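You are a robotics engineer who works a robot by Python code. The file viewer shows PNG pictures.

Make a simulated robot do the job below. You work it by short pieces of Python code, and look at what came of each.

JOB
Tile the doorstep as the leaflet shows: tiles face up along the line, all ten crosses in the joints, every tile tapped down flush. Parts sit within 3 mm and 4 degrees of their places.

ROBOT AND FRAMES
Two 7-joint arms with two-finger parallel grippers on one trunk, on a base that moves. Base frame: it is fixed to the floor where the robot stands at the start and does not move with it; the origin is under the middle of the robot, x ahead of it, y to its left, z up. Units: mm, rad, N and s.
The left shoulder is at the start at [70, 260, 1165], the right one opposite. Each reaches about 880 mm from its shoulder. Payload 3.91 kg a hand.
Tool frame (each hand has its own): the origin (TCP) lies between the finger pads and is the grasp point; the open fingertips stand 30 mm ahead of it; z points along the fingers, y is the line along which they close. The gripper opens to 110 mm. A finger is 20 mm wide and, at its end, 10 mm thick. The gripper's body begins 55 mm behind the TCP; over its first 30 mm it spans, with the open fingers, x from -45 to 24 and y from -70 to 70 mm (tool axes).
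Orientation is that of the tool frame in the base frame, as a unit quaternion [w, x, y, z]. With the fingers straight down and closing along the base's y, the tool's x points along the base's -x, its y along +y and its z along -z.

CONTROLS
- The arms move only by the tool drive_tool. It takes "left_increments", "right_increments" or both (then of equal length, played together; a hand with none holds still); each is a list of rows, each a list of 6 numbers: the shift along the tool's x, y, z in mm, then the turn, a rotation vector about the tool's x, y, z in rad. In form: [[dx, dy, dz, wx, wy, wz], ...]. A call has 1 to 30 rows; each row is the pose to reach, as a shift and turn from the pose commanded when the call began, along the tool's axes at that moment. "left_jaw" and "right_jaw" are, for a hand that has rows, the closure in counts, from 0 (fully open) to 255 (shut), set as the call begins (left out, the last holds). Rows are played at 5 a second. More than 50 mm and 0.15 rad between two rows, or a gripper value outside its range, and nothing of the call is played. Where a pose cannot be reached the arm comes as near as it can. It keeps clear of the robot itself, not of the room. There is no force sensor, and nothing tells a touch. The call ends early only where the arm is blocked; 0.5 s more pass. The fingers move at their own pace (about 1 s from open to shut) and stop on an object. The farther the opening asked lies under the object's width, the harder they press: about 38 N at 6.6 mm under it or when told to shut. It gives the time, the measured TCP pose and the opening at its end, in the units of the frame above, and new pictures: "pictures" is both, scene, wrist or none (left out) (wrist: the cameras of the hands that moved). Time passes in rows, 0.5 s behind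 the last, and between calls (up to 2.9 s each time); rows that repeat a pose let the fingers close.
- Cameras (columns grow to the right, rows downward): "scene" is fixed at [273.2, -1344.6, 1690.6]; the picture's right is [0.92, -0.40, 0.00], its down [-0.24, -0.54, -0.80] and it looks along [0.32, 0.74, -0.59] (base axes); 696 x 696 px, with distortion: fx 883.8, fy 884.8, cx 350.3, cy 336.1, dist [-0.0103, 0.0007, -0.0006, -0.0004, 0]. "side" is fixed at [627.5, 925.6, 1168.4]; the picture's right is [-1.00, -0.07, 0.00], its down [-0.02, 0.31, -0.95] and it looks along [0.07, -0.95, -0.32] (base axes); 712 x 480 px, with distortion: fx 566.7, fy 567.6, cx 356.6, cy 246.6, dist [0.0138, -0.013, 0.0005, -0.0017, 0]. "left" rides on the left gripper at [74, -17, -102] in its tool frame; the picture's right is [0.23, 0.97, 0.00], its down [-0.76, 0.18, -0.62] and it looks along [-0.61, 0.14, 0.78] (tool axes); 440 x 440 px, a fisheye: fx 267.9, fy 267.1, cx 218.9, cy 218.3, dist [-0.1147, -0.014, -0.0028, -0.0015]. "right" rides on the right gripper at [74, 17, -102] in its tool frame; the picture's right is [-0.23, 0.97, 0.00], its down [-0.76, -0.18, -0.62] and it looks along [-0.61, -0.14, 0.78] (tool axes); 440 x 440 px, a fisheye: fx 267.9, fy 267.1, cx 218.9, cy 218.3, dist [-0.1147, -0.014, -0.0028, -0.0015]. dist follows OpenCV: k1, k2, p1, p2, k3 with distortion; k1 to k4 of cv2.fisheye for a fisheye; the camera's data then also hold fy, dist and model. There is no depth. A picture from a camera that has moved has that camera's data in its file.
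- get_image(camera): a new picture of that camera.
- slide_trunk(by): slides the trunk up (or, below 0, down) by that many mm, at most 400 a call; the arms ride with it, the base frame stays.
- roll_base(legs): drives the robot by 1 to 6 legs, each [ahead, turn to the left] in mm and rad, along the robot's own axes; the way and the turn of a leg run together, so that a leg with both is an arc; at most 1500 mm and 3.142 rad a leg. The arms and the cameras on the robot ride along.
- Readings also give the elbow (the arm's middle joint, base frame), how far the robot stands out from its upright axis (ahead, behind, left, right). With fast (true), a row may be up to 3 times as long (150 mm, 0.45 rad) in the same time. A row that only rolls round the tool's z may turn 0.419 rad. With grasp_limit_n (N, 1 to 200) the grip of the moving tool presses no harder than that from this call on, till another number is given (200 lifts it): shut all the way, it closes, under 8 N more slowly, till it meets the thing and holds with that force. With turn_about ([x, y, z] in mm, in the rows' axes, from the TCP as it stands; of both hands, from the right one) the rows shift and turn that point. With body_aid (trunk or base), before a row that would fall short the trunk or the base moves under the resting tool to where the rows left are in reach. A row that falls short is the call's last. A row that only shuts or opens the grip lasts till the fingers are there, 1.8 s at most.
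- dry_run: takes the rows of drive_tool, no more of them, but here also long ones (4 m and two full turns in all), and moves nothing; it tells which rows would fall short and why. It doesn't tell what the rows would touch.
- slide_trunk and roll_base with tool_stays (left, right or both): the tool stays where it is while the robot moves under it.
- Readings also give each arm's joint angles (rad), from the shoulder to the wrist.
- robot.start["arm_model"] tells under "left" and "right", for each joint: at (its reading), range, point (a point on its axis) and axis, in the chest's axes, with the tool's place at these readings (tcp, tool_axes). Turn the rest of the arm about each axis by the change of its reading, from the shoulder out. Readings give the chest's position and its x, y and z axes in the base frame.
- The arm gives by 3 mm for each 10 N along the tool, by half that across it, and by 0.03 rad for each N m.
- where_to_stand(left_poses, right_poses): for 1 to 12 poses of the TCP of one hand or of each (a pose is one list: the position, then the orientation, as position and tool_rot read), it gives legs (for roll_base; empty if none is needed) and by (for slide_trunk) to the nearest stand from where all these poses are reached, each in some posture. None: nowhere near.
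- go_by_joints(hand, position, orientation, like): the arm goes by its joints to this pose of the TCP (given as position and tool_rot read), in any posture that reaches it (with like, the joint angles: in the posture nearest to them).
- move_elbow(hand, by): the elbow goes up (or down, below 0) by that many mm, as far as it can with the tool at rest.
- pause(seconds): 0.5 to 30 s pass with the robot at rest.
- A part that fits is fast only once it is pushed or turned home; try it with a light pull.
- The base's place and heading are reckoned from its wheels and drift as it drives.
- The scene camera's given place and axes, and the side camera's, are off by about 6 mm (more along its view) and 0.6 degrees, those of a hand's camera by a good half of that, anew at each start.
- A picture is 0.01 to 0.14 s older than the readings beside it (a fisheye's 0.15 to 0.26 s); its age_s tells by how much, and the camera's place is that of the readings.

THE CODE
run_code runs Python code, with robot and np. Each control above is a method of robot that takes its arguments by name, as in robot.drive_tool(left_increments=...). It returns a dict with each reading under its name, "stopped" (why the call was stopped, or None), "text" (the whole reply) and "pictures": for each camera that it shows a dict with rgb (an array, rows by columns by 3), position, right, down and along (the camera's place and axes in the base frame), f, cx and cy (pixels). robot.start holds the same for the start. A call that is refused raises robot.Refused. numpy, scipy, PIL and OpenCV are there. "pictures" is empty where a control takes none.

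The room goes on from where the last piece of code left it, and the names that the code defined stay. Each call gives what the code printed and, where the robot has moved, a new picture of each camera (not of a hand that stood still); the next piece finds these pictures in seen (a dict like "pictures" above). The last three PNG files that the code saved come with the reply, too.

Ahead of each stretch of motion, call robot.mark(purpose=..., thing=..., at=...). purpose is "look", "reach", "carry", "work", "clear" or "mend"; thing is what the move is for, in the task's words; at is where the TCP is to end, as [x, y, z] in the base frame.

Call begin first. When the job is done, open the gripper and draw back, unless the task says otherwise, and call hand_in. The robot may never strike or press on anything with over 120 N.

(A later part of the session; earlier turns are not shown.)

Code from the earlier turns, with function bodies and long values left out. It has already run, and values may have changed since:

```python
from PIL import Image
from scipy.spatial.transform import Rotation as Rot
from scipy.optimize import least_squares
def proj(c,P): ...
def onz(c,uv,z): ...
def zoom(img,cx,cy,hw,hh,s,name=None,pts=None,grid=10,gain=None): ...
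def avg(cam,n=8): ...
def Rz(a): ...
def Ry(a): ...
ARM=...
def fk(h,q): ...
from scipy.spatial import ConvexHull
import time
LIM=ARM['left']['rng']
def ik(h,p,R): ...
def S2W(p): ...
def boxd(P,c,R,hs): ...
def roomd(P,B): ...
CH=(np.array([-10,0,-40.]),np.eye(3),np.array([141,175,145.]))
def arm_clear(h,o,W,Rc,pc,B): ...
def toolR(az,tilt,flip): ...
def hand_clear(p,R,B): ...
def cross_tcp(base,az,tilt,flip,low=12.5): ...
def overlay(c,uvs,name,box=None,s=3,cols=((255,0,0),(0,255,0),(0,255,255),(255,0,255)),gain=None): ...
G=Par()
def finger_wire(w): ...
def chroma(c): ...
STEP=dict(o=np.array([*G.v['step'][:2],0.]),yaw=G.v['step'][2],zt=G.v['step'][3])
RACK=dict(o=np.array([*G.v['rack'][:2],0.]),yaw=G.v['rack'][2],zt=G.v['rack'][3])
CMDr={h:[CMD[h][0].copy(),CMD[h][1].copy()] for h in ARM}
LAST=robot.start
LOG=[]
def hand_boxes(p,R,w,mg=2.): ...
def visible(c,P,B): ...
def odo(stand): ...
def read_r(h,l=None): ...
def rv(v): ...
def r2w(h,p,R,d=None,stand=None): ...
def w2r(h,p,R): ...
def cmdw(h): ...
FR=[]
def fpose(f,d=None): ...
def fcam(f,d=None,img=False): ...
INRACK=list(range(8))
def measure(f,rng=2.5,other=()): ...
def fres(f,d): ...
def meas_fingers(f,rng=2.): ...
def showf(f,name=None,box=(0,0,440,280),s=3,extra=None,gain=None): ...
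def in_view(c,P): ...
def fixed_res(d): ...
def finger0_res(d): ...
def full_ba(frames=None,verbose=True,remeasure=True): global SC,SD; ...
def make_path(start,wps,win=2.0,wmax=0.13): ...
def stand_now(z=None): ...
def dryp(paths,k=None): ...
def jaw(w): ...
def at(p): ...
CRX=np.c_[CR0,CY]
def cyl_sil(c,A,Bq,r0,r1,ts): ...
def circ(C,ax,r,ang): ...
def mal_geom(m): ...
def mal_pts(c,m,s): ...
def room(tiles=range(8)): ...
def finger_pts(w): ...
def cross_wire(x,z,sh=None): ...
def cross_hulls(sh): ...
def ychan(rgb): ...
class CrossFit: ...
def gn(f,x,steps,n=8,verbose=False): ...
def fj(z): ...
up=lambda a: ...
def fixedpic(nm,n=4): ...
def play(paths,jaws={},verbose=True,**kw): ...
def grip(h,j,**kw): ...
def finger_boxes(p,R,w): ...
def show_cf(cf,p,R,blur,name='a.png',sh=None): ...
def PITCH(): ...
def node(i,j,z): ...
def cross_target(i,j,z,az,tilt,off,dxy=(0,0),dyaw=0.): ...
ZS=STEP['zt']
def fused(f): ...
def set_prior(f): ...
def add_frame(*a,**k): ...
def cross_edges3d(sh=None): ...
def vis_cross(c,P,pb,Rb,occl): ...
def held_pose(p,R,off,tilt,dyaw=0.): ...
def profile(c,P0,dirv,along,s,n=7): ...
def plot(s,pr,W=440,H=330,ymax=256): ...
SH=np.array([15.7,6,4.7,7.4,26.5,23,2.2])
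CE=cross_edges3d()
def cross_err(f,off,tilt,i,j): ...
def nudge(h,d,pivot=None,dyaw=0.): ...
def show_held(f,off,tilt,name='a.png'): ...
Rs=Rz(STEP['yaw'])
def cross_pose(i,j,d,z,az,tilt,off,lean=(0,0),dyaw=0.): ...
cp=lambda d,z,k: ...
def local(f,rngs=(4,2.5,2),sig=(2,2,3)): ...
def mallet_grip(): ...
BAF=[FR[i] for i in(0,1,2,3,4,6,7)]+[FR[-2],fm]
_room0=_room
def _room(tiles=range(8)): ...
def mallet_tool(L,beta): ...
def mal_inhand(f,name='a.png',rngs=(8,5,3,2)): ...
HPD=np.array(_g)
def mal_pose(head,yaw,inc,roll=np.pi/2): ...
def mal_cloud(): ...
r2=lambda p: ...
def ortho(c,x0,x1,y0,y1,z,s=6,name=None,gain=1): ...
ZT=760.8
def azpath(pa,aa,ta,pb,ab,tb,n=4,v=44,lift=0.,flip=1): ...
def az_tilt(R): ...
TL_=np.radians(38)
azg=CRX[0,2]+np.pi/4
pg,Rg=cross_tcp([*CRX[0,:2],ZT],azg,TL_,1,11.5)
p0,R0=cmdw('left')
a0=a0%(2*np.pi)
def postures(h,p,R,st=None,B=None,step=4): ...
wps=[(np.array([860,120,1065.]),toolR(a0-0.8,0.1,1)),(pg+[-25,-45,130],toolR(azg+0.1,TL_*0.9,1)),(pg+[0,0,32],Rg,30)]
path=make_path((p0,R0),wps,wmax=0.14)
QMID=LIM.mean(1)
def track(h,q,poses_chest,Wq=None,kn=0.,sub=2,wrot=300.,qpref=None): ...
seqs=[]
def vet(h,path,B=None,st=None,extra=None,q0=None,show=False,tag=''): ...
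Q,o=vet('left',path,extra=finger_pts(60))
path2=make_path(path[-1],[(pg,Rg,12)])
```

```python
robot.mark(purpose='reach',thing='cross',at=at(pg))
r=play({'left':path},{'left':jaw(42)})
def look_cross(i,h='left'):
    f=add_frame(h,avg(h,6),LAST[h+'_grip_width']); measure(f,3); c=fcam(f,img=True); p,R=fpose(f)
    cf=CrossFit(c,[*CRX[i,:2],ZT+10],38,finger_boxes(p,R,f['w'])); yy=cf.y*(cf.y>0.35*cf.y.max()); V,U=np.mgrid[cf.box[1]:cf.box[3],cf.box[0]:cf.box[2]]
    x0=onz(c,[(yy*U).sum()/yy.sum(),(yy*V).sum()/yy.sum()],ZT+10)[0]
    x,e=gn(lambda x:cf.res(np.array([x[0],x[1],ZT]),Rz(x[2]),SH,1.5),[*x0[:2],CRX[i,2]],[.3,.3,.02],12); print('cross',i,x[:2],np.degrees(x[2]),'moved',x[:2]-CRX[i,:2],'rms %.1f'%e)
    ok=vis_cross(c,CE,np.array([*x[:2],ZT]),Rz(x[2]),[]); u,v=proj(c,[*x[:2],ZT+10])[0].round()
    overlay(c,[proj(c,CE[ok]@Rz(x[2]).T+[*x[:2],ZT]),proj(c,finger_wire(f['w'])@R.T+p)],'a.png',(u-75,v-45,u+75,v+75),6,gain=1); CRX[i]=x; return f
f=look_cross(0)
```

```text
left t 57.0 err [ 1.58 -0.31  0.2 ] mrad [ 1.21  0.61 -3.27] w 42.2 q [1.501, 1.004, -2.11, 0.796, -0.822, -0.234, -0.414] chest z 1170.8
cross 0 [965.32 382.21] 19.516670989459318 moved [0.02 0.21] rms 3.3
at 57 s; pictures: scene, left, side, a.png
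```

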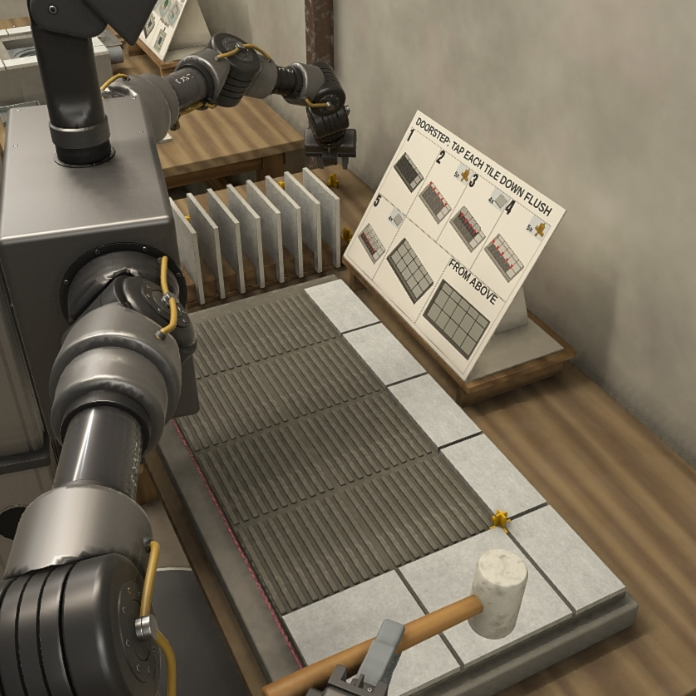

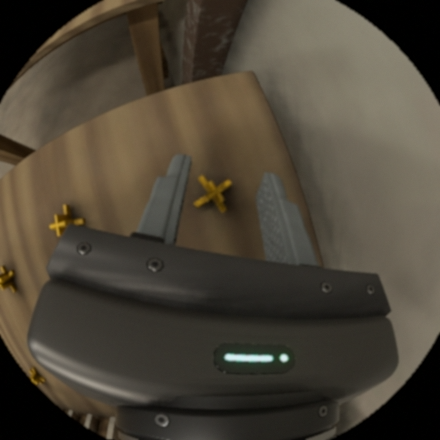

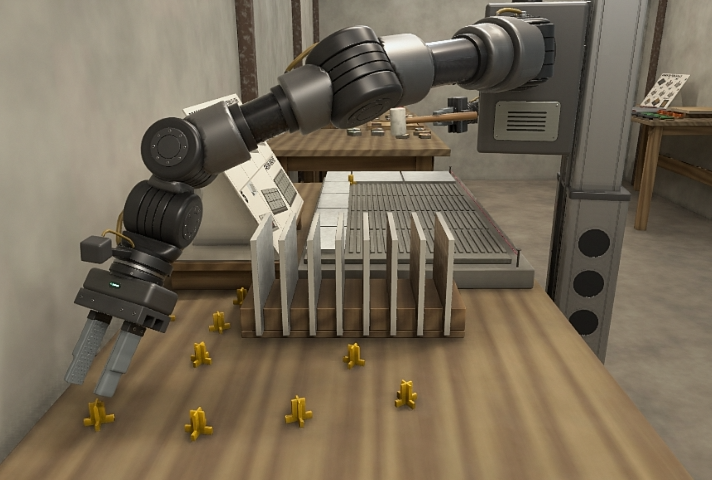

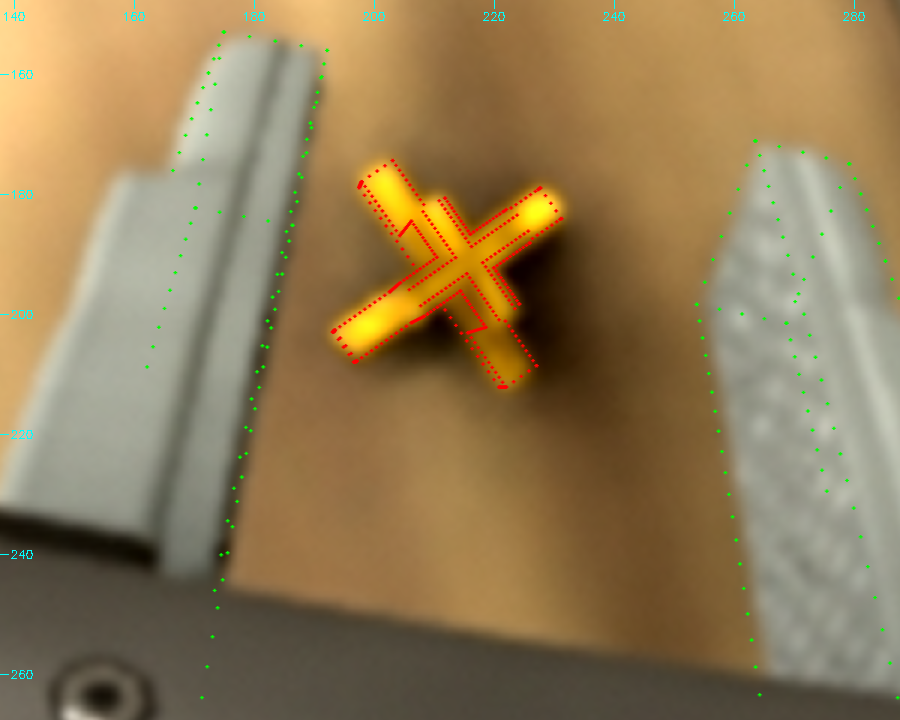

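```python
def pick_cross(i,azg,tilt,f,h='left',low=11.5):
    pg,Rg=cross_tcp([*CRX[i,:2],ZT],azg,tilt,1,low); d=fpose(f)[0]-cmdw(h)[0]; pg=pg-d*[0.7,0.7,0]
    path=make_path(cmdw(h),[(pg+[0,0,19],Rg,14),(pg,Rg,12)],win=1.5); vet(h,path,extra=finger_pts(42)[::-1][:14*0+28])
    robot.mark(purpose='reach',thing='cross',at=at(pg))
    play({h:path},verbose=False); r=grip(h,255,grasp_limit_n=25)
    f=add_frame(h,avg(h,6),r[h+'_grip_width']+1); measure(f,2); p,R=fpose(f); off=R.T@([*CRX[i,:2],ZT]-p); print('off',off); off[1]=0; return f,off
f,OFF=pick_cross(0,CRX[0,2]+np.pi/4,TL_,f); show_held(f,OFF,TL_)
s2=fixedpic('side'); p,R=fpose(f); u,v=proj(s2,p+R@OFF)[0].round(); pb,Rb=held_pose(p,R,OFF,TL_)
overlay(s2,[proj(s2,finger_wire(f['w'])@R.T+p),proj(s2,CE[vis_cross(s2,CE,pb,Rb,[])]@Rb.T+pb)],'b.png',(u-40,v-65,u+50,v+20),10,gain=1);
```

```text
left 4 rows: joint margin 0.46@0, chest 163@3, arm-room 74@3, hand-room 58@3, load-room 12@3, miss 0.0 mm 0.000 rad end q [ 1.4   0.95 -2.1   0.7  -0.76 -0.19 -0.39] max dq 0.04
left t 60.0 err [-1.1  -1.57 -0.6 ] mrad [ 1.84 -2.25  0.28] w 13.3 q [1.4, 0.958, -2.094, 0.705, -0.766, -0.201, -0.393] chest z 1170.8
off [-15.89   0.75  39.93]
at 60 s; pictures: scene, left, side, a.png, b.png
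```

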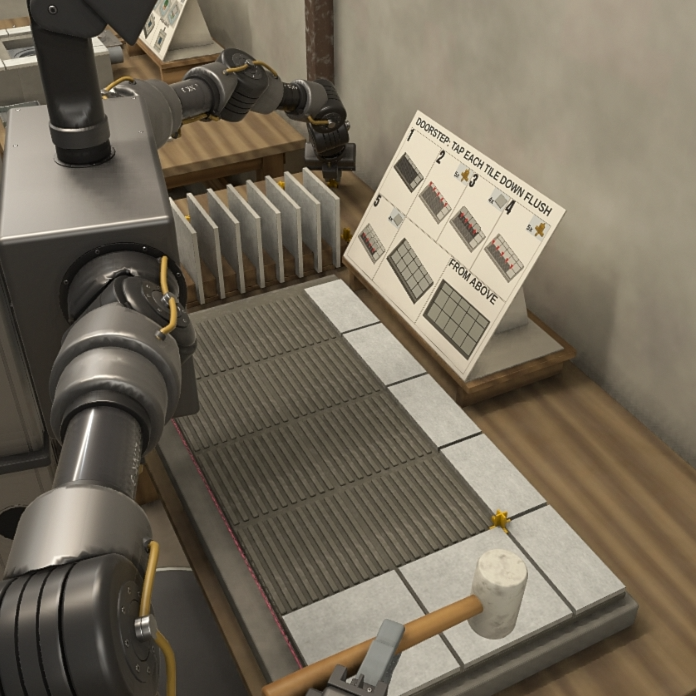

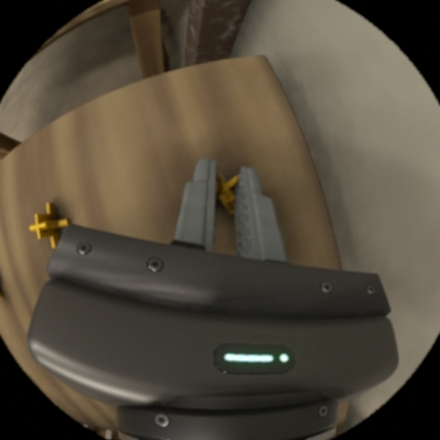

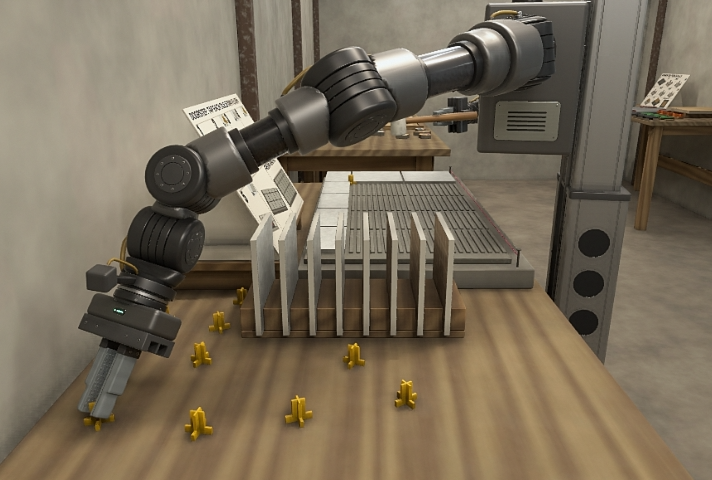

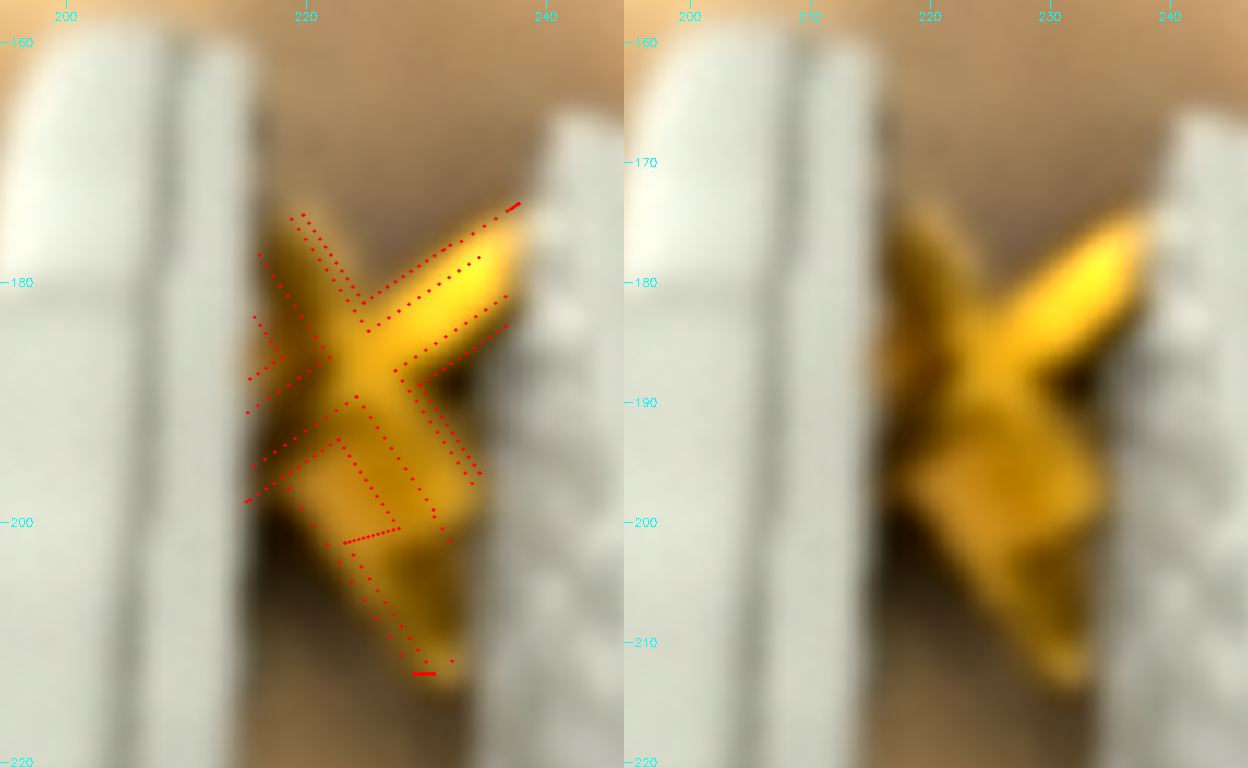

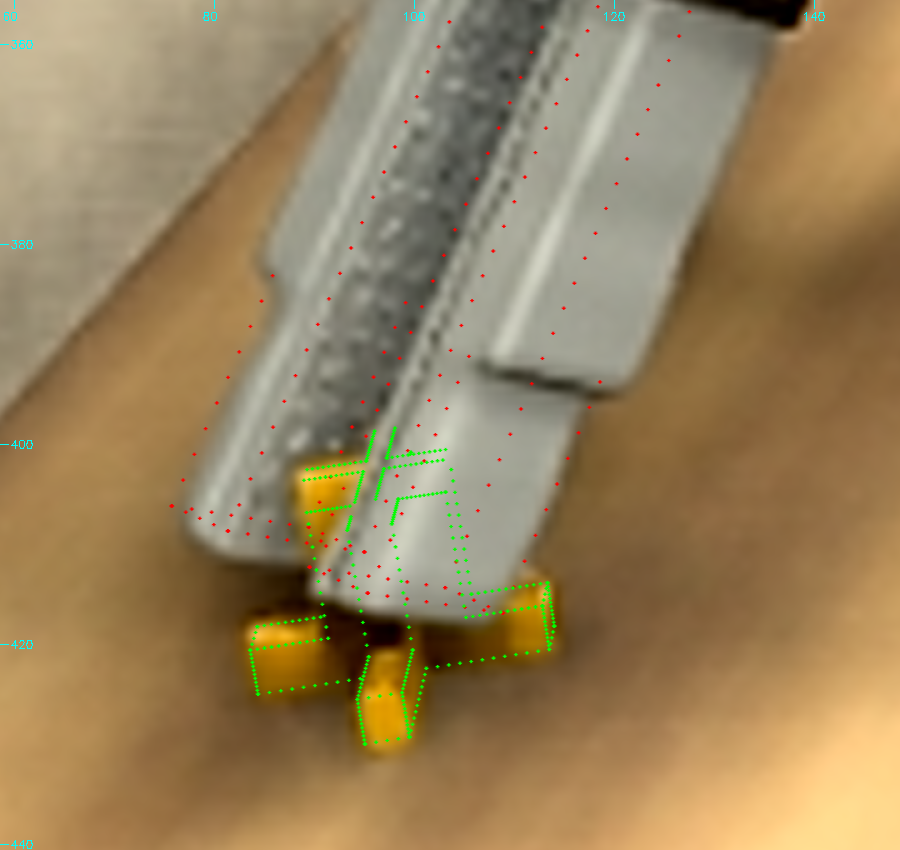

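```python
OFF=OFF+R.T@np.array([0,0,1.0])
def cross_load(off): return np.vstack([finger_pts(14),off+np.array([[16,0,0],[-16,0,0],[0,16,0],[0,-16,0]])])
def carry_wps(h,i,j,az,tilt,off,lean,via,d0=(-2,-4.),zh=10.):
    p0,R0=cmdw(h); a0,_=az_tilt(R0); ph,Rh=cross_pose(i,j,d0,ZS+zh,az,tilt,off,lean); a1=STEP['yaw']+np.radians(az)
    pts=[p0+[0,0,45]]+[np.array(v,float) for v in via]+[ph+[0,0,45]]; L=np.r_[0,np.cumsum(np.linalg.norm(np.diff(pts,axis=0),axis=1))]; wps=[(p0+[0,0,22],R0,18),(pts[0],R0,35)]
    for k in range(1,len(pts)):
        for s in(0.5,1.0):
            l=(L[k-1]+s*(L[k]-L[k-1]))/L[-1]; wps.append((pts[k-1]+s*(pts[k]-pts[k-1]),toolR(a0+(a1-a0)*l,tilt,1) if l<1 else Rh,46,0.14))
    return wps+[(ph,Rh,16)]
for az in(-45,-135):
  for ln in(0.16,-0.16):
    path=make_path(cmdw('left'),carry_wps('left',0,1,az,TL_,OFF,(ln,0),[(880,270,985),(770,40,1000),(740,-280,930)],d0=(-2,4*np.sign(ln))))
    Q,o=vet('left',path,extra=cross_load(OFF),tag='%d %.2f '%(az,ln)); 
    p2=make_path(path[-1],[(*cross_pose(0,1,(1,0),810,az,TL_,OFF),5)]); vet('left',p2,q0=Q[-1],tag='   ')
```

```text
-45 0.16 left 30 rows: joint margin 0.01@10, chest 164@0, arm-room 75@0, hand-room 62@0, load-room -4@0, miss 594.4 mm 0.541 rad end q [ 2.42  1.19 -2.41  2.44 -1.37  0.02 -1.02] max dq 0.27
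   left 7 rows: joint margin 0.07@0, chest 99@0, arm-room 181@0, hand-room 46@6, load-room 99@0, miss 593.3 mm 0.644 rad end q [ 2.42  1.19 -2.41  2.44 -1.37  0.06 -0.99] max dq 0.04
-45 -0.16 left 30 rows: joint margin 0.01@9, chest 164@0, arm-room 75@0, hand-room 54@29, load-room -4@0, miss 606.8 mm 0.722 rad end q [ 2.43  1.2  -2.42  2.44 -1.37 -0.24 -0.83] max dq 0.23
   left 6 rows: joint margin 0.07@0, chest 99@0, arm-room 181@0, hand-room 46@5, load-room 99@0, miss 600.3 mm 0.729 rad end q [ 2.43  1.2  -2.42  2.44 -1.37 -0.07 -0.95] max dq 0.18
-135 0.16 left 32 rows: joint margin 0.01@18, chest 51@31, arm-room 75@0, hand-room 62@0, load-room -4@0, miss 24.4 mm 0.031 rad end q [ 1.75 -0.21 -2.25  1.32 -0.38  0.68 -1.85] max dq 0.54
   left 7 rows: joint margin 0.19@0, chest 52@0, arm-room 55@6, hand-room 46@6, load-room 99@0, miss 0.0 mm 0.000 rad end q [ 1.68 -0.13 -2.25  1.37 -0.27  0.56 -1.94] max dq 0.03
-135 -0.16 left 32 rows: joint margin 0.02@14, chest 72@31, arm-room 59@31, hand-room 54@31, load-room -4@0, miss 79.2 mm 0.060 rad end q [ 1.65 -0.02 -2.18  1.47 -0.22  0.47 -2.03] max dq 0.45
   left 6 rows: joint margin 0.28@5, chest 62@5, arm-room 55@5, hand-room 46@5, load-room 99@0, miss 0.0 mm 0.000 rad end q [ 1.66 -0.12 -2.22  1.36 -0.32  0.55 -1.96] max dq 0.03
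at 60 s; pictures: none, as the robot has not moved
```

```python
def fkv(h,Q):
    m=ARM[h]; n=len(Q); R=np.tile(np.eye(3),(n,1,1)); t=np.zeros((n,3)); P=[]
    for i in range(7):
        P.append(R@m['pt'][i]+t); a=m['ax'][i]; K=np.array([[0,-a[2],a[1]],[a[2],0,-a[0]],[-a[1],a[0],0]]); th=(Q[:,i]-m['at'][i])[:,None,None]
        Ri=np.eye(3)+np.sin(th)*K+(1-np.cos(th))*(K@K); t=np.einsum('nij,nj->ni',R,m['pt'][i]-Ri@m['pt'][i])+t; R=R@Ri
    return R@m['tcp']+t,R@m['R'],np.stack(P,1)
HPS=np.array([[x,y,z] for x in(-25,24) for y in(-55,55) for z in(-55,-95)]+[[-45,0,-56],[-45,0,-90],[110,0,-108],[92,30,-95],[92,-30,-95],[90,0,-137],[0,0,-130]],float)
ARAD=np.array([58,58,72,55,50,52,50])
def plan(h,q0,goal,load,B=None,st=None,mroom=45.,mload=35.,N=12,qg=None,ntry=3,verbose=False,mj=0.3,upright=0.):
    B=B or room(INRACK); st=st or stand_now(); Rc=Rz(st[2]); pc=np.array([st[0],st[1],st[3]]); pl=(goal[0]-pc)@Rc; Rl=Rc.T@goal[1]; q0=np.array(q0,float)
    o=ik(h,pl,Rl)
    if o is None: return None
    dc,dr=arm_clear(h,o,pl-190*Rl[:,2],Rc,pc,B); cost=np.linalg.norm(o[:,:7]-(q0 if qg is None else qg),axis=1)+8*np.maximum(0,0.25-o[:,13])+np.maximum(0,40-np.minimum(dc,dr))/20
    sg=1 if h=='left' else -1; S=np.array([69.8,260.1*sg,0]); ramp=np.minimum(1,0.35+np.minimum(np.arange(1,N+1),np.arange(N-1,-1,-1))/3.)
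    def pen(Q,rp):
        p,R,P=fkv(h,Q); E=P[:,3];K=P[:,4]; A=np.stack([S+(E-S)*0.45,S+(E-S)*0.7,E,E+(K-E)*0.35,E+(K-E)*0.7,K,P[:,5]],1)
        Hh=np.einsum('nij,kj->nki',R,HPS)+p[:,None]; Ld=np.einsum('nij,kj->nki',R,load)+p[:,None]; w=lambda X:X@Rc.T+pc
        f=lambda d,m:np.maximum(0,m*rp[:,None]-d)/25.
        return np.hstack([f(roomd(w(A),B)-ARAD,mroom),f(boxd(A,*CH)-ARAD,mroom),f(roomd(w(Hh),B),mroom),f(boxd(Hh,*CH),mroom+15),f(roomd(w(Ld),B),mload),f(boxd(Ld,*CH),mload+25),1.5*np.maximum(0,mj-np.minimum(Q-LIM[:,0],LIM[:,1]-Q))]),p,R
    Wj=np.array([1.3,1.3,1,1.1,.8,.8,.6])
    def parts(Q):
        a,p,R=pen(Q,ramp); return a,np.r_[(p[-1]-pl)/3,Rot.from_matrix(R[-1]@Rl.T).as_rotvec()*80],p
    best=None; tried=[]
    for k in np.argsort(cost):
        if any(np.linalg.norm(o[k,:7]-t)<1.2 for t in tried): continue
        tried.append(o[k,:7]); Q=q0+(o[k,:7]-q0)*np.linspace(0,1,N+1)[1:,None]; pst=fkv(h,q0[None])[0]
        def res(x):
            Q=x.reshape(N,7); a,e,p=parts(Q); D=np.diff(np.vstack([q0,Q]),axis=0)*Wj; Dp=np.diff(np.vstack([pst,p]),axis=0)/300
            return np.r_[a.ravel(),e,D.ravel(),2*np.diff(D,axis=0).ravel(),Dp.ravel()]
        r=least_squares(res,Q.ravel(),max_nfev=25,ftol=1e-3)
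        if best is None or r.cost<best.cost: best=r
        if len(tried)>=ntry or cost[k]>cost.min()+2.5: break
    Q=best.x.reshape(N,7); p,R,_=fkv(h,np.vstack([q0,Q])); return [(Rc@a+pc,Rc@b) for a,b in zip(p,R)],Q,best.cost
def bridge(start,goal,pl,v=46,w=0.14):
    "waypoints of a plan, with the model's small errors at both ends blended out"
    K=pl[0]; n=len(K)-1; d0=start[0]-K[0][0]; d1=goal[0]-K[-1][0]; r0=Rot.from_matrix(start[1]@K[0][1].T).as_rotvec(); r1=Rot.from_matrix(goal[1]@K[-1][1].T).as_rotvec()
    return [(K[k][0]+d0*(1-k/n)+d1*k/n,rv(r0*(1-k/n)+r1*k/n)@K[k][1],v,w) for k in range(1,n)]+[(goal[0],goal[1],v,w)]
def route(h,pre,goal,post,load,tag='',q0=None,start=None,v=46,w=0.14,**kw):
    "pre: straight waypoints out, then a planned way to goal, then the straight waypoints post"
    start=start or cmdw(h); q0=LAST[h+'_joint angles'] if q0 is None else q0; st=kw.get('st') or stand_now(); Rc=Rz(st[2]); pc=np.array([st[0],st[1],st[3]])
    s1=(pre[-1][0],pre[-1][1]) if pre else start
    q1=track(h,q0,[((p-pc)@Rc,Rc.T@R) for p,R in make_path(start,pre)])[0][-1] if pre else q0
    pl=plan(h,q1,goal,load,**kw)
    if pl is None: print(tag,'no posture'); return None,None
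    path=make_path(start,list(pre)+bridge(s1,goal,pl,v,w)+list(post)); Q,o=vet(h,path,extra=load,tag=tag+'cost %.2f '%pl[2],q0=q0,st=st,B=kw.get('B')); return path,Q
t0=time.time(); p0,R0=cmdw('left'); PP={}
for az in(-45,-135):
  for ln in(0.16,-0.16):
    ph,Rh=cross_pose(0,1,(-2,4*np.sign(ln)),ZS+10,az,TL_,OFF,(ln,0))
    PP[az,ln]=route('left',[(p0+[0,0,22],R0,18),(p0+[0,0,50],R0,35)],(ph+[0,0,45],Rh),[(ph,Rh,16)],cross_load(OFF),tag='%d %.2f '%(az,ln))
print(time.time()-t0)
```

```text
-45 0.16 cost 9.31 left 44 rows: joint margin 0.03@37, chest -39@40, arm-room -35@19, hand-room -60@24, load-room -57@23, miss 0.0 mm 0.000 rad end q [ 0.43 -0.31 -0.82  1.79 -0.54 -1.83 -2.4 ] max dq 0.43
-45 -0.16 cost 6.99 left 63 rows: joint margin 0.01@59, chest -17@62, arm-room -31@62, hand-room -5@27, load-room -4@0, miss 0.0 mm 0.000 rad end q [ 0.51 -0.22 -1.27  1.85  1.43 -1.53  2.55] max dq 0.37
-135 0.16 cost 15.23 left 42 rows: joint margin 0.23@15, chest 56@41, arm-room 13@18, hand-room -5@24, load-room -5@28, miss 0.0 mm 0.000 rad end q [ 1.64 -0.16 -2.    1.26 -0.75  0.6  -2.08] max dq 0.10
-135 -0.16 cost 11.44 left 52 rows: joint margin 0.22@20, chest 73@51, arm-room 24@38, hand-room -5@38, load-room -33@26, miss 0.0 mm 0.000 rad end q [ 1.61  0.   -2.1   1.46 -0.31  0.46 -2.08] max dq 0.13
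82.22693991661072
at 60 s; pictures: none, as the robot has not moved
```

```python
def room_solid(tiles):
    B=_room0([])[:3]; B[0]=(np.array([720,-400,380.4]),Rz(0.06),np.array([352,850,380.4])); B[1]=(S2W([-128.5,247,600]),Rz(STEP['yaw']),np.array([216.5,417,222.]))
    tiles=list(tiles)
    if tiles: B.append((RACK['o']+Rz(RACK['yaw'])@[20*(min(tiles)+max(tiles)),0,622],Rz(RACK['yaw']),np.array([20*(max(tiles)-min(tiles))+4,75,300.])))
    Rl=Rz(0.065)@Ry(np.arctan2(150,262)); B.append((np.array([915,-223,955.])+Rl@[150,0,0],Rl,np.array([151,213,152.])))
    B+=[(np.array([945,-221,692.]),Rz(0.065),np.array([115,222,131.])),(np.array([1190,0,1000.]),Rz(0.05),np.array([100,2000,1000.]))]
    return B
def roomd(P,B):
    C=np.array([b[0] for b in B]);R=np.array([b[1] for b in B]);Hs=np.array([b[2] for b in B]); sh=P.shape[:-1]; P=P.reshape(-1,3)
    q=np.abs(P[None]@R-(C[:,None]@R))-Hs[:,None]; return (np.sqrt((np.maximum(q,0)**2).sum(-1))+np.minimum(q.max(-1),0)).min(0).reshape(sh)
def plan(h,q0,goal,load,B=None,st=None,mroom=45.,mload=35.,N=16,qg=None,ntry=3,mj=0.3,lifts=(0,170),tiles=None,extraB=()):
    B=room_solid(INRACK if tiles is None else tiles)+list(extraB); st=st or stand_now(); Rc=Rz(st[2]); pc=np.array([st[0],st[1],st[3]]); pl=(goal[0]-pc)@Rc; Rl=Rc.T@goal[1]; q0=np.array(q0,float)
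    o=ik(h,pl,Rl)
    if o is None: return None
    dc,dr=arm_clear(h,o,pl-190*Rl[:,2],Rc,pc,B); cost=np.linalg.norm(o[:,:7]-(q0 if qg is None else qg),axis=1)+8*np.maximum(0,0.25-o[:,13])+np.maximum(0,40-np.minimum(dc,dr))/20
    sg=1 if h=='left' else -1; S=np.array([69.8,260.1*sg,0]); rp=np.minimum(1,0.35+np.minimum(np.arange(1,N+1),np.arange(N-1,-1,-1))/3.)
    if len(load)>16: load=load[ConvexHull(load,qhull_options='QJ').vertices]
    def feat(Q):
        p,R,P=fkv(h,Q); E=P[:,3];K=P[:,4]; A=np.stack([S+(E-S)*0.45,S+(E-S)*0.7,E,E+(K-E)*0.35,E+(K-E)*0.7,K,P[:,5]],1)
        X=np.concatenate([A,np.einsum('nij,kj->nki',R,np.vstack([HPS,load]))+p[:,None]],1); rad=np.r_[ARAD,np.zeros(len(HPS)+len(load))]
        m1=np.r_[np.full(7+len(HPS),mroom),np.full(len(load),mload)]; m2=np.r_[np.full(7,mroom),np.full(len(HPS)+len(load),60)]; r_=np.tile(rp,len(Q)//N)[:,None]
        a=np.hstack([np.maximum(0,m1*r_-roomd(X@Rc.T+pc,B)+rad)/25,np.maximum(0,m2*r_-boxd(X,*CH)+rad)/25,1.5*np.maximum(0,mj-np.minimum(Q-LIM[:,0],LIM[:,1]-Q))])
        e=np.c_[(p-pl)/3,Rot.from_matrix(R@Rl.T).as_rotvec()*80]; return a,e,p
    Wj=np.array([1.3,1.3,1,1.1,.8,.8,.6]); D1=np.eye(N)-np.eye(N,k=-1); D2=np.diff(D1,axis=0); LJ=np.vstack([np.kron(D1,np.diag(Wj)),2*np.kron(D2,np.diag(Wj))]); pst=fkv(h,q0[None])[0]
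    def res(Q):
        a,e,p=feat(Q); return np.r_[a.ravel(),e[-1],LJ@(Q-q0).ravel(),(D1@(p-pst)).ravel()/300]
    def opt(Q):
        lam=0.05; r=res(Q)
        for it in range(40):
            a,e,p=feat(np.vstack([Q]+[Q+1e-4*np.eye(7)[j] for j in range(7)])); f=lambda x:np.moveaxis((x.reshape(8,N,-1)[1:]-x.reshape(8,N,-1)[0])/1e-4,0,-1)
            Ja,Je,Jp=f(a),f(e)[-1],f(p); a0,e0,p0=a[:N],e[N-1],p[:N]; Hs=LJ.T@LJ; g=LJ.T@(LJ@(Q-q0).ravel())
            for k in range(N): s=slice(7*k,7*k+7); Hs[s,s]+=Ja[k].T@Ja[k]; g[s]+=Ja[k].T@a0[k]
            Hs[-7:,-7:]+=Je.T@Je; g[-7:]+=Je.T@e0; M=(D1[:,None,:,None]*Jp.transpose(1,0,2)[None]).reshape(3*N,7*N)/300; Hs+=M.T@M; g+=M.T@((D1@(p0-pst)).ravel()/300)
            for _ in range(8):
                Q2=Q-np.linalg.solve(Hs+lam*np.eye(7*N),g).reshape(N,7); r2=res(Q2)
                if r2@r2<r@r: break
                lam*=5
            else: break
            done=r@r-r2@r2<1e-3*(r@r) and it>5; Q,r=Q2,r2; lam=max(lam/4,1e-3)
            if done: break
        return Q,r@r/2
    best=(None,1e9); tried=[]; s_=np.linspace(0,1,N+1)[1:]
    for k in np.argsort(cost):
        if any(np.linalg.norm(o[k,:7]-t)<1.2 for t in tried): continue
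        if len(tried)>=ntry or cost[k]>cost.min()+2.5: break
        tried.append(o[k,:7])
        for lf in lifts:
            Q=q0+(o[k,:7]-q0)*s_[:,None]
            if lf:
                for n in range(N-1):
                    tgt=None
                    for _ in range(4):
                        p,R,P,A=fk(h,Q[n]); tgt=p+[0,0,lf*np.sin(np.pi*s_[n])**0.6] if tgt is None else tgt; J=np.cross(A,p-P).T; Q[n]+=J.T@np.linalg.solve(J@J.T+2500*np.eye(3),tgt-p)
            c=opt(Q)
            if c[1]<best[1]: best=c
    Q=best[0]; p,R,_=fkv(h,np.vstack([q0,Q])); return [(Rc@a+pc,Rc@b) for a,b in zip(p,R)],Q,best[1]
t0=time.time(); PP={}
for az in(-45,-135):
  for ln in(0.16,-0.16):
    ph,Rh=cross_pose(0,1,(-2,4*np.sign(ln)),ZS+10,az,TL_,OFF,(ln,0))
    PP[az,ln]=route('left',[(p0+[0,0,22],R0,18),(p0+[0,0,50],R0,35)],(ph+[0,0,45],Rh),[(ph,Rh,16)],cross_load(OFF),tag='%d %.2f '%(az,ln))
print(time.time()-t0)
```

```text
-45 0.16 cost 0.95 left 34 rows: joint margin 0.05@33, chest 36@30, arm-room 75@0, hand-room 33@11, load-room -4@0, miss 0.0 mm 0.000 rad end q [ 1.69 -0.36 -1.95  1.72 -1.19 -0.5  -0.12] max dq 0.10
-45 -0.16 cost 0.88 left 34 rows: joint margin 0.19@12, chest 55@30, arm-room 75@0, hand-room 37@11, load-room -4@0, miss 0.0 mm 0.000 rad end q [ 1.57 -0.17 -1.94  1.9  -0.96 -0.87 -0.21] max dq 0.10
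-135 0.16 cost 0.83 left 35 rows: joint margin 0.24@34, chest 56@34, arm-room 75@0, hand-room 35@8, load-room -4@0, miss 0.0 mm 0.000 rad end q [ 1.65 -0.17 -2.03  1.27 -0.71  0.61 -2.05] max dq 0.09
-135 -0.16 cost 0.79 left 36 rows: joint margin 0.22@17, chest 77@35, arm-room 59@35, hand-room 32@17, load-room -4@0, miss 0.0 mm 0.000 rad end q [ 1.5   0.04 -1.88  1.44 -0.59  0.41 -2.24] max dq 0.09
4.328213930130005
at 60 s; pictures: none, as the robot has not moved
```

```python
AZ,LN=-135,-0.16; path=PP[AZ,LN][0]; dryp({'left':path})
robot.mark(purpose='carry',thing='cross',at=at(path[-1][0]))
r=play({'left':path})
f=add_frame('left',avg('left',6),r['left_grip_width']+1); local(f,(6,4,2.5,2)); e,yaw=cross_err(f,OFF,TL_,0,1); showf(f,'b.png',(0,0,440,290),3); show_held(f,OFF,TL_)
```

```text
dry: left hand would fall short: row 14, 15, 16, 17, 18 (row 14: the arm would meet the robot's body; short by 36.0 mm and 2.478 rad; another posture of the arm reaches the last pose; with body_aid the robot looks for a place from which the rows are in reach)
left t 68.4 err [ 1.15 -0.25 -1.67] mrad [2.85 1.81 3.28] w 13.3 q [1.491, 0.042, -1.868, 1.429, -0.604, 0.408, -2.246] chest z 1170.7
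local [ 1.39  0.31 -2.36] [5.52 2.91 2.99] sd [0.15 0.25 0.39] rms 0.38 n 201
cross at [ -0.65  -3.6  828.12] yaw 0.19 deg lean [0.12 8.81]
at 68 s; pictures: scene, left, side, b.png, a.png
```

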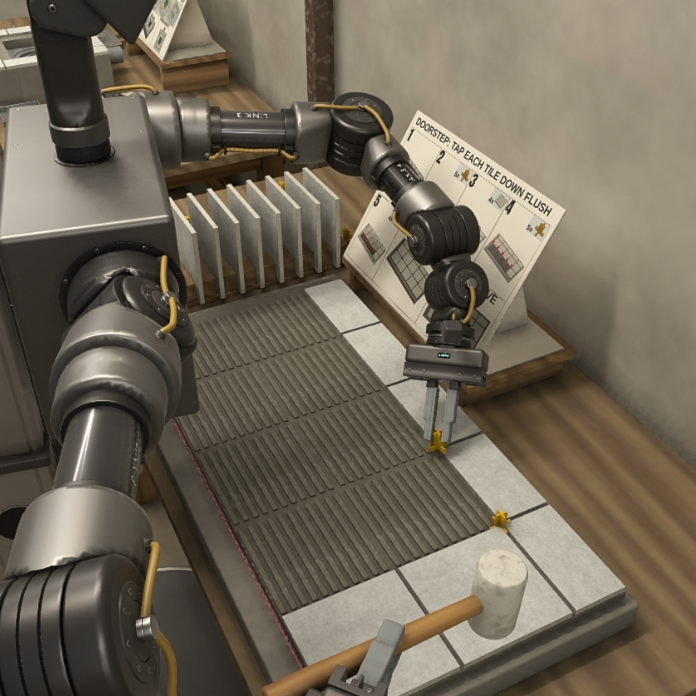

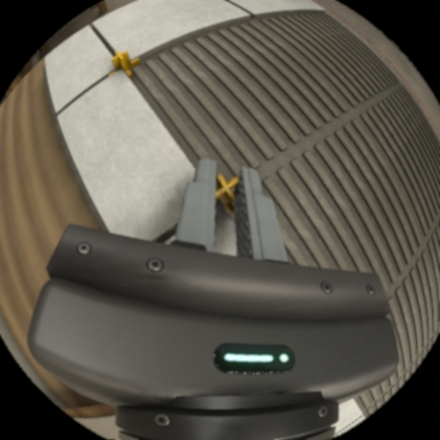

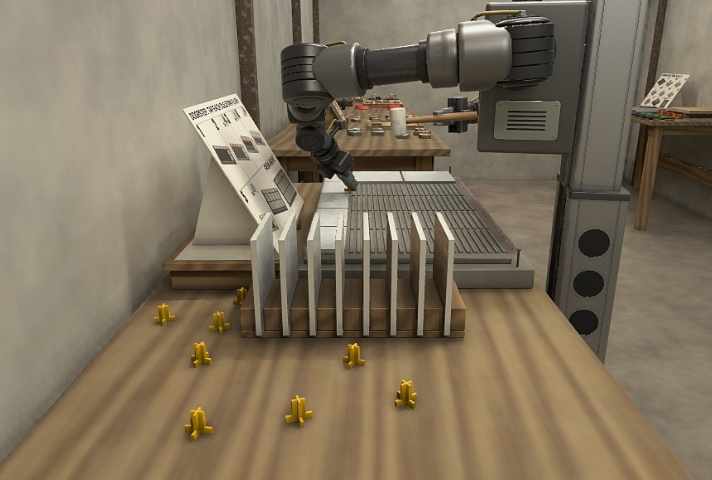

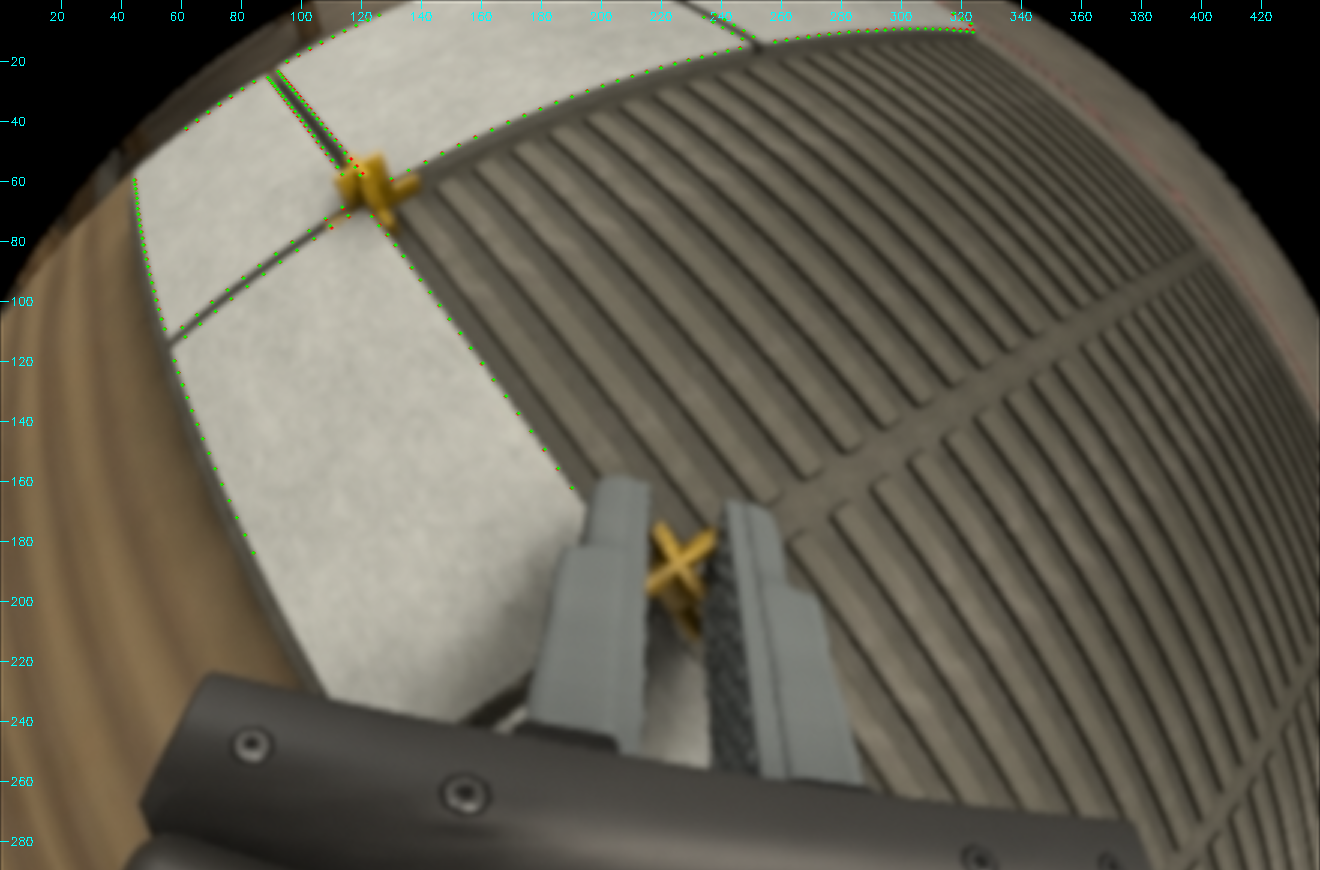

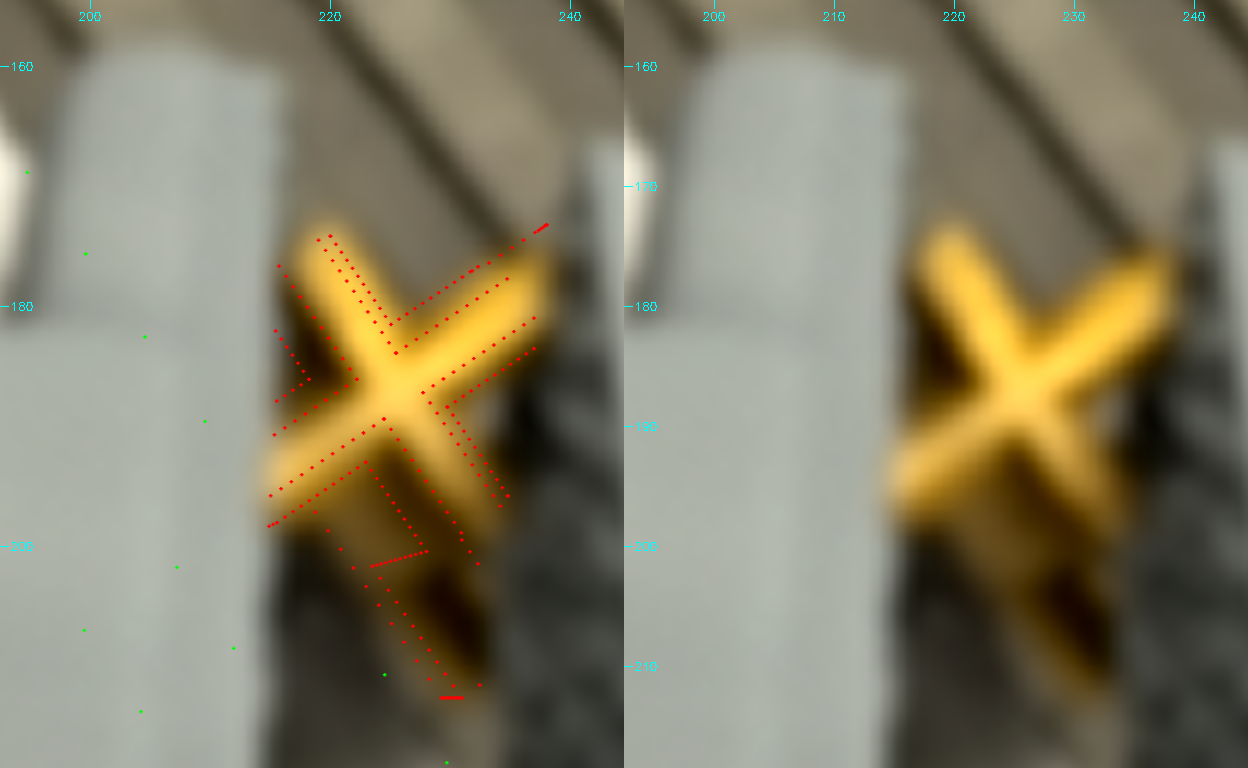

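```python
def rows_from(h,poses,base=None):
    p0,R0=base or CMDr[h]; out=[]; prev=np.zeros(3)
    for p,R in poses:
        v=Rot.from_matrix(R0.T@R).as_rotvec(); n=np.linalg.norm(v)
        if n>1e-6:
            v2=v*(1-2*np.pi/n)
            if np.linalg.norm(v2-prev)<np.linalg.norm(v-prev): v=v2
        prev=v; out.append([*map(float,R0.T@(p-p0)),*map(float,v)])
    return out
def dry_ok(paths,k=None):
    r=dryp(paths,k); assert 'every row is in reach' in r['text'], 'dry run falls short'
def cross_bias(h,off,e,i,j):
    pc,Rc=cmdw(h); return e-(pc+Rc@off-node(i,j,0))@Rs
Rs=Rz(STEP['yaw'])
def seq(i,j,az,tilt,off,lean,bias,L): return [cross_pose(i,j,(x-bias[0],y-bias[1]),z-bias[2],az,tilt,off,np.array(lean)*k) for x,y,z,k in L]
bias=cross_bias('left',OFF,e,0,1); print(bias)
path=seq(0,1,AZ,TL_,OFF,(LN,0),bias,[(-1.6,-3.6,824.5,1),(-2,-3.3,821.3,1),(-2,-2,819.3,1),(-2,-0.3,818.3,1),(-2,1.4,817.8,1),(-2,3.0,817.3,1),(-1.8,4.0,816.3,1)])
robot.mark(purpose='work',thing='cross',at=at(path[-1][0]-[0,0,5]))
r=play({'left':path})
f=add_frame('left',avg('left',6),r['left_grip_width']+1); local(f); e,yaw=cross_err(f,OFF,TL_,0,1); show_held(f,OFF,TL_)
def scene_cross(pb,Rb,name='b.png'):
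    s1=fixedpic('scene',2); u,v=proj(s1,pb+[0,0,10])[0].round(); ok=vis_cross(s1,CE,pb,Rb,[])
    Image.fromarray(np.hstack([overlay(s1,[proj(s1,CE[ok]@Rb.T+pb)],None,(u-24,v-24,u+24,v+24),12,gain=1),zoom(s1['rgb'],u,v,24,24,12,gain=1)])).save(name)
scene_cross(*held_pose(*fpose(f),OFF,TL_))
```

```text
[ 1.35  0.4  -2.42]
left t 69.8 err [ 0.1  -4.81  2.34] mrad [-7.73 -0.79 -1.75] w 13.3 q [1.473, 0.054, -1.876, 1.44, -0.588, 0.396, -2.264] chest z 1170.8
local [ 0.92 -3.14  2.29] [-4.68  1.5   1.25] sd [0.14 0.28 0.41] rms 0.38 n 185
cross at [ -2.49   0.21 821.09] yaw 0.09 deg lean [0.09 9.39]
at 70 s; pictures: scene, left, side, a.png, b.png
```

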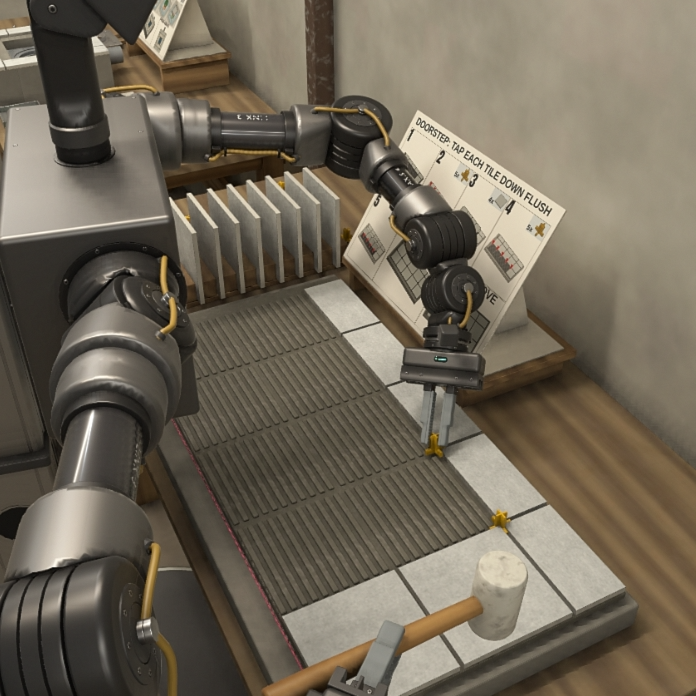

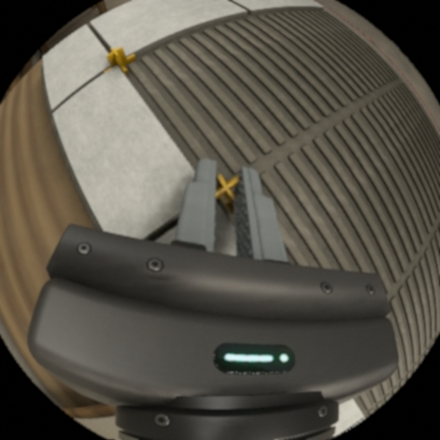

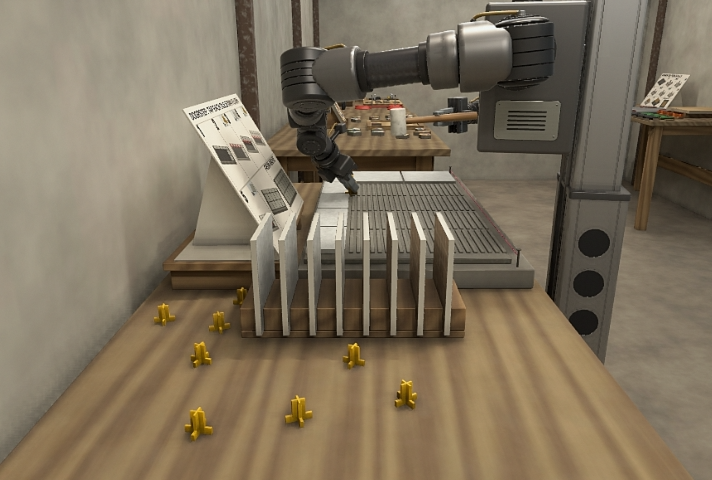

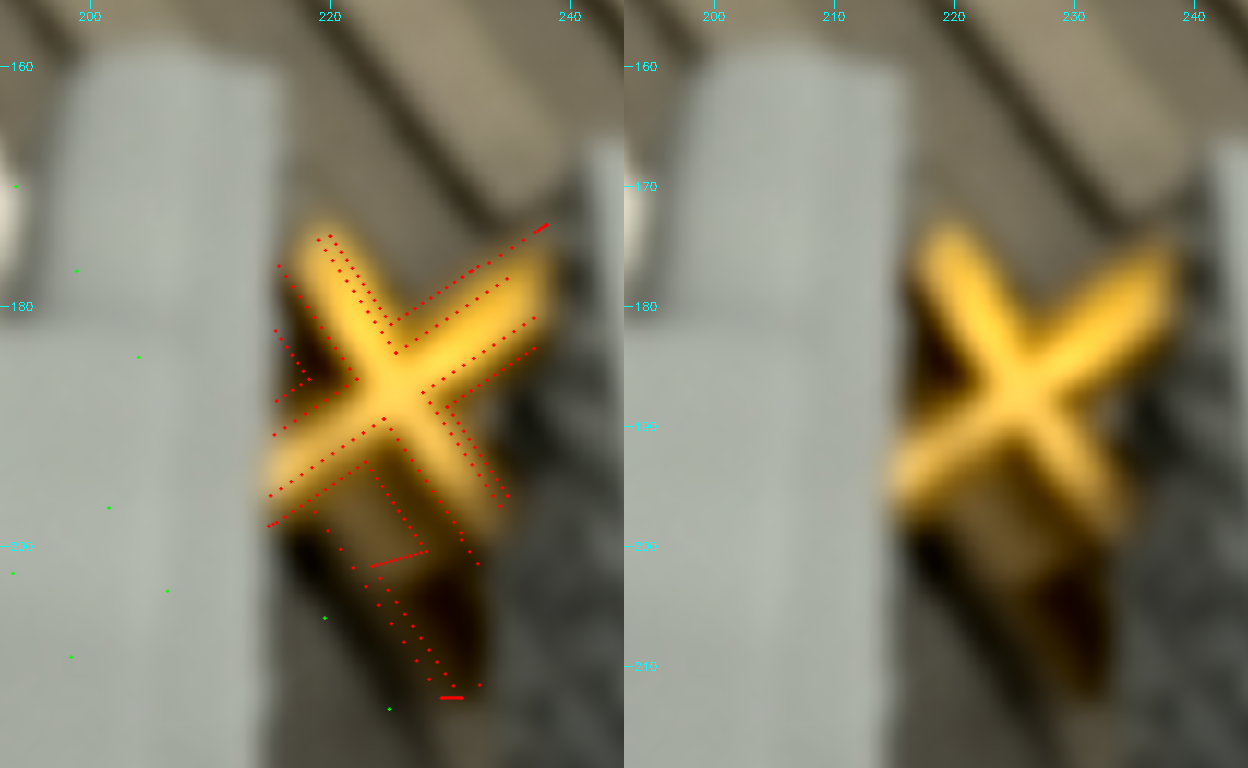

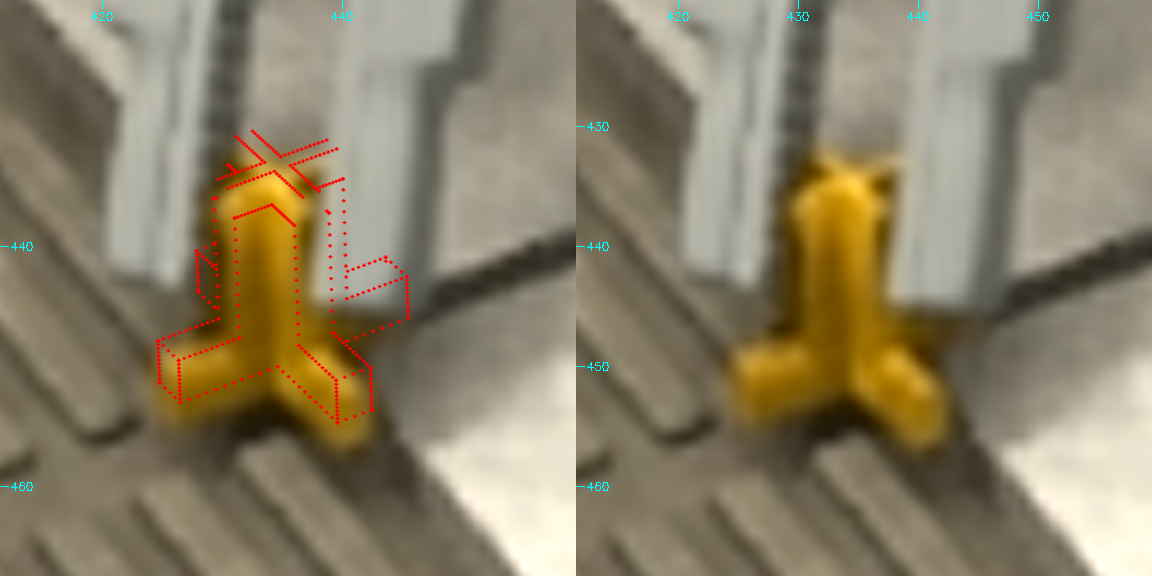

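```python
fh=FR[-2]; fa=FR[-4]; meas_fingers(fa); BAF+=[fh,fa]; full_ba(BAF,verbose=False); print({k:G.v[k].round(4).tolist() for k in('dim','mleft','z0','st1','tilt','cleft')},G.rms)
def locate_held(f,off,tilt,cams=('scene',),name='b.png'):
    "foot place of the held cross from the hand camera and the fixed cameras together"
    p,R=fpose(f); pb,Rb=held_pose(p,R,off,tilt); c=fcam(f,img=True); fb=finger_boxes(p,R,f['w']); cs=[CrossFit(c,pb+[0,0,10],26,fb)]+[CrossFit(fixedpic(n,2),pb+[0,0,10],18,fb) for n in cams]
    x,e=gn(lambda x:np.concatenate([k.res(pb+x,Rb,SH,1.5 if n==0 else 0.9) for n,k in enumerate(cs)]),np.zeros(3),[.25,.25,.4],10); print('shift in step axes',x@Rs,'rms %.1f'%e); scene_cross(pb+x,Rb,name); return off+R.T@x
local(f,(2,)); e,yaw=cross_err(f,OFF,TL_,0,1); o2=locate_held(f,OFF,TL_); e,yaw=cross_err(f,o2,TL_,0,1); print(o2)
```

```text
{'dim': [155.2651, 149.7287, 74.5734, 8.3083, 0.0819], 'mleft': [1.3754, -2.7495, -4.5116, 0.0075, -0.0015, 0.0017], 'z0': [2.7105], 'st1': [316.0977, -346.3954, -0.1291], 'tilt': [-0.0002, 0.0009], 'cleft': [-0.2704, 0.1641, -0.1467, 0.0005, -0.0, 0.0003]} 0.42049222286377597
local [ 0.46 -3.53  3.61] [-5.97  0.65  0.34] sd [0.14 0.29 0.42] rms 0.37 n 183
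cross at [ -2.63   0.49 821.47] yaw 0.03 deg lean [0.07 9.36]
shift in step axes [-1.03 -0.88 -3.6 ] rms 7.1
cross at [ -3.66  -0.39 817.87] yaw 0.03 deg lean [0.07 9.36]
[-16.82   0.53  42.62]
at 70 s; pictures: b.png
```

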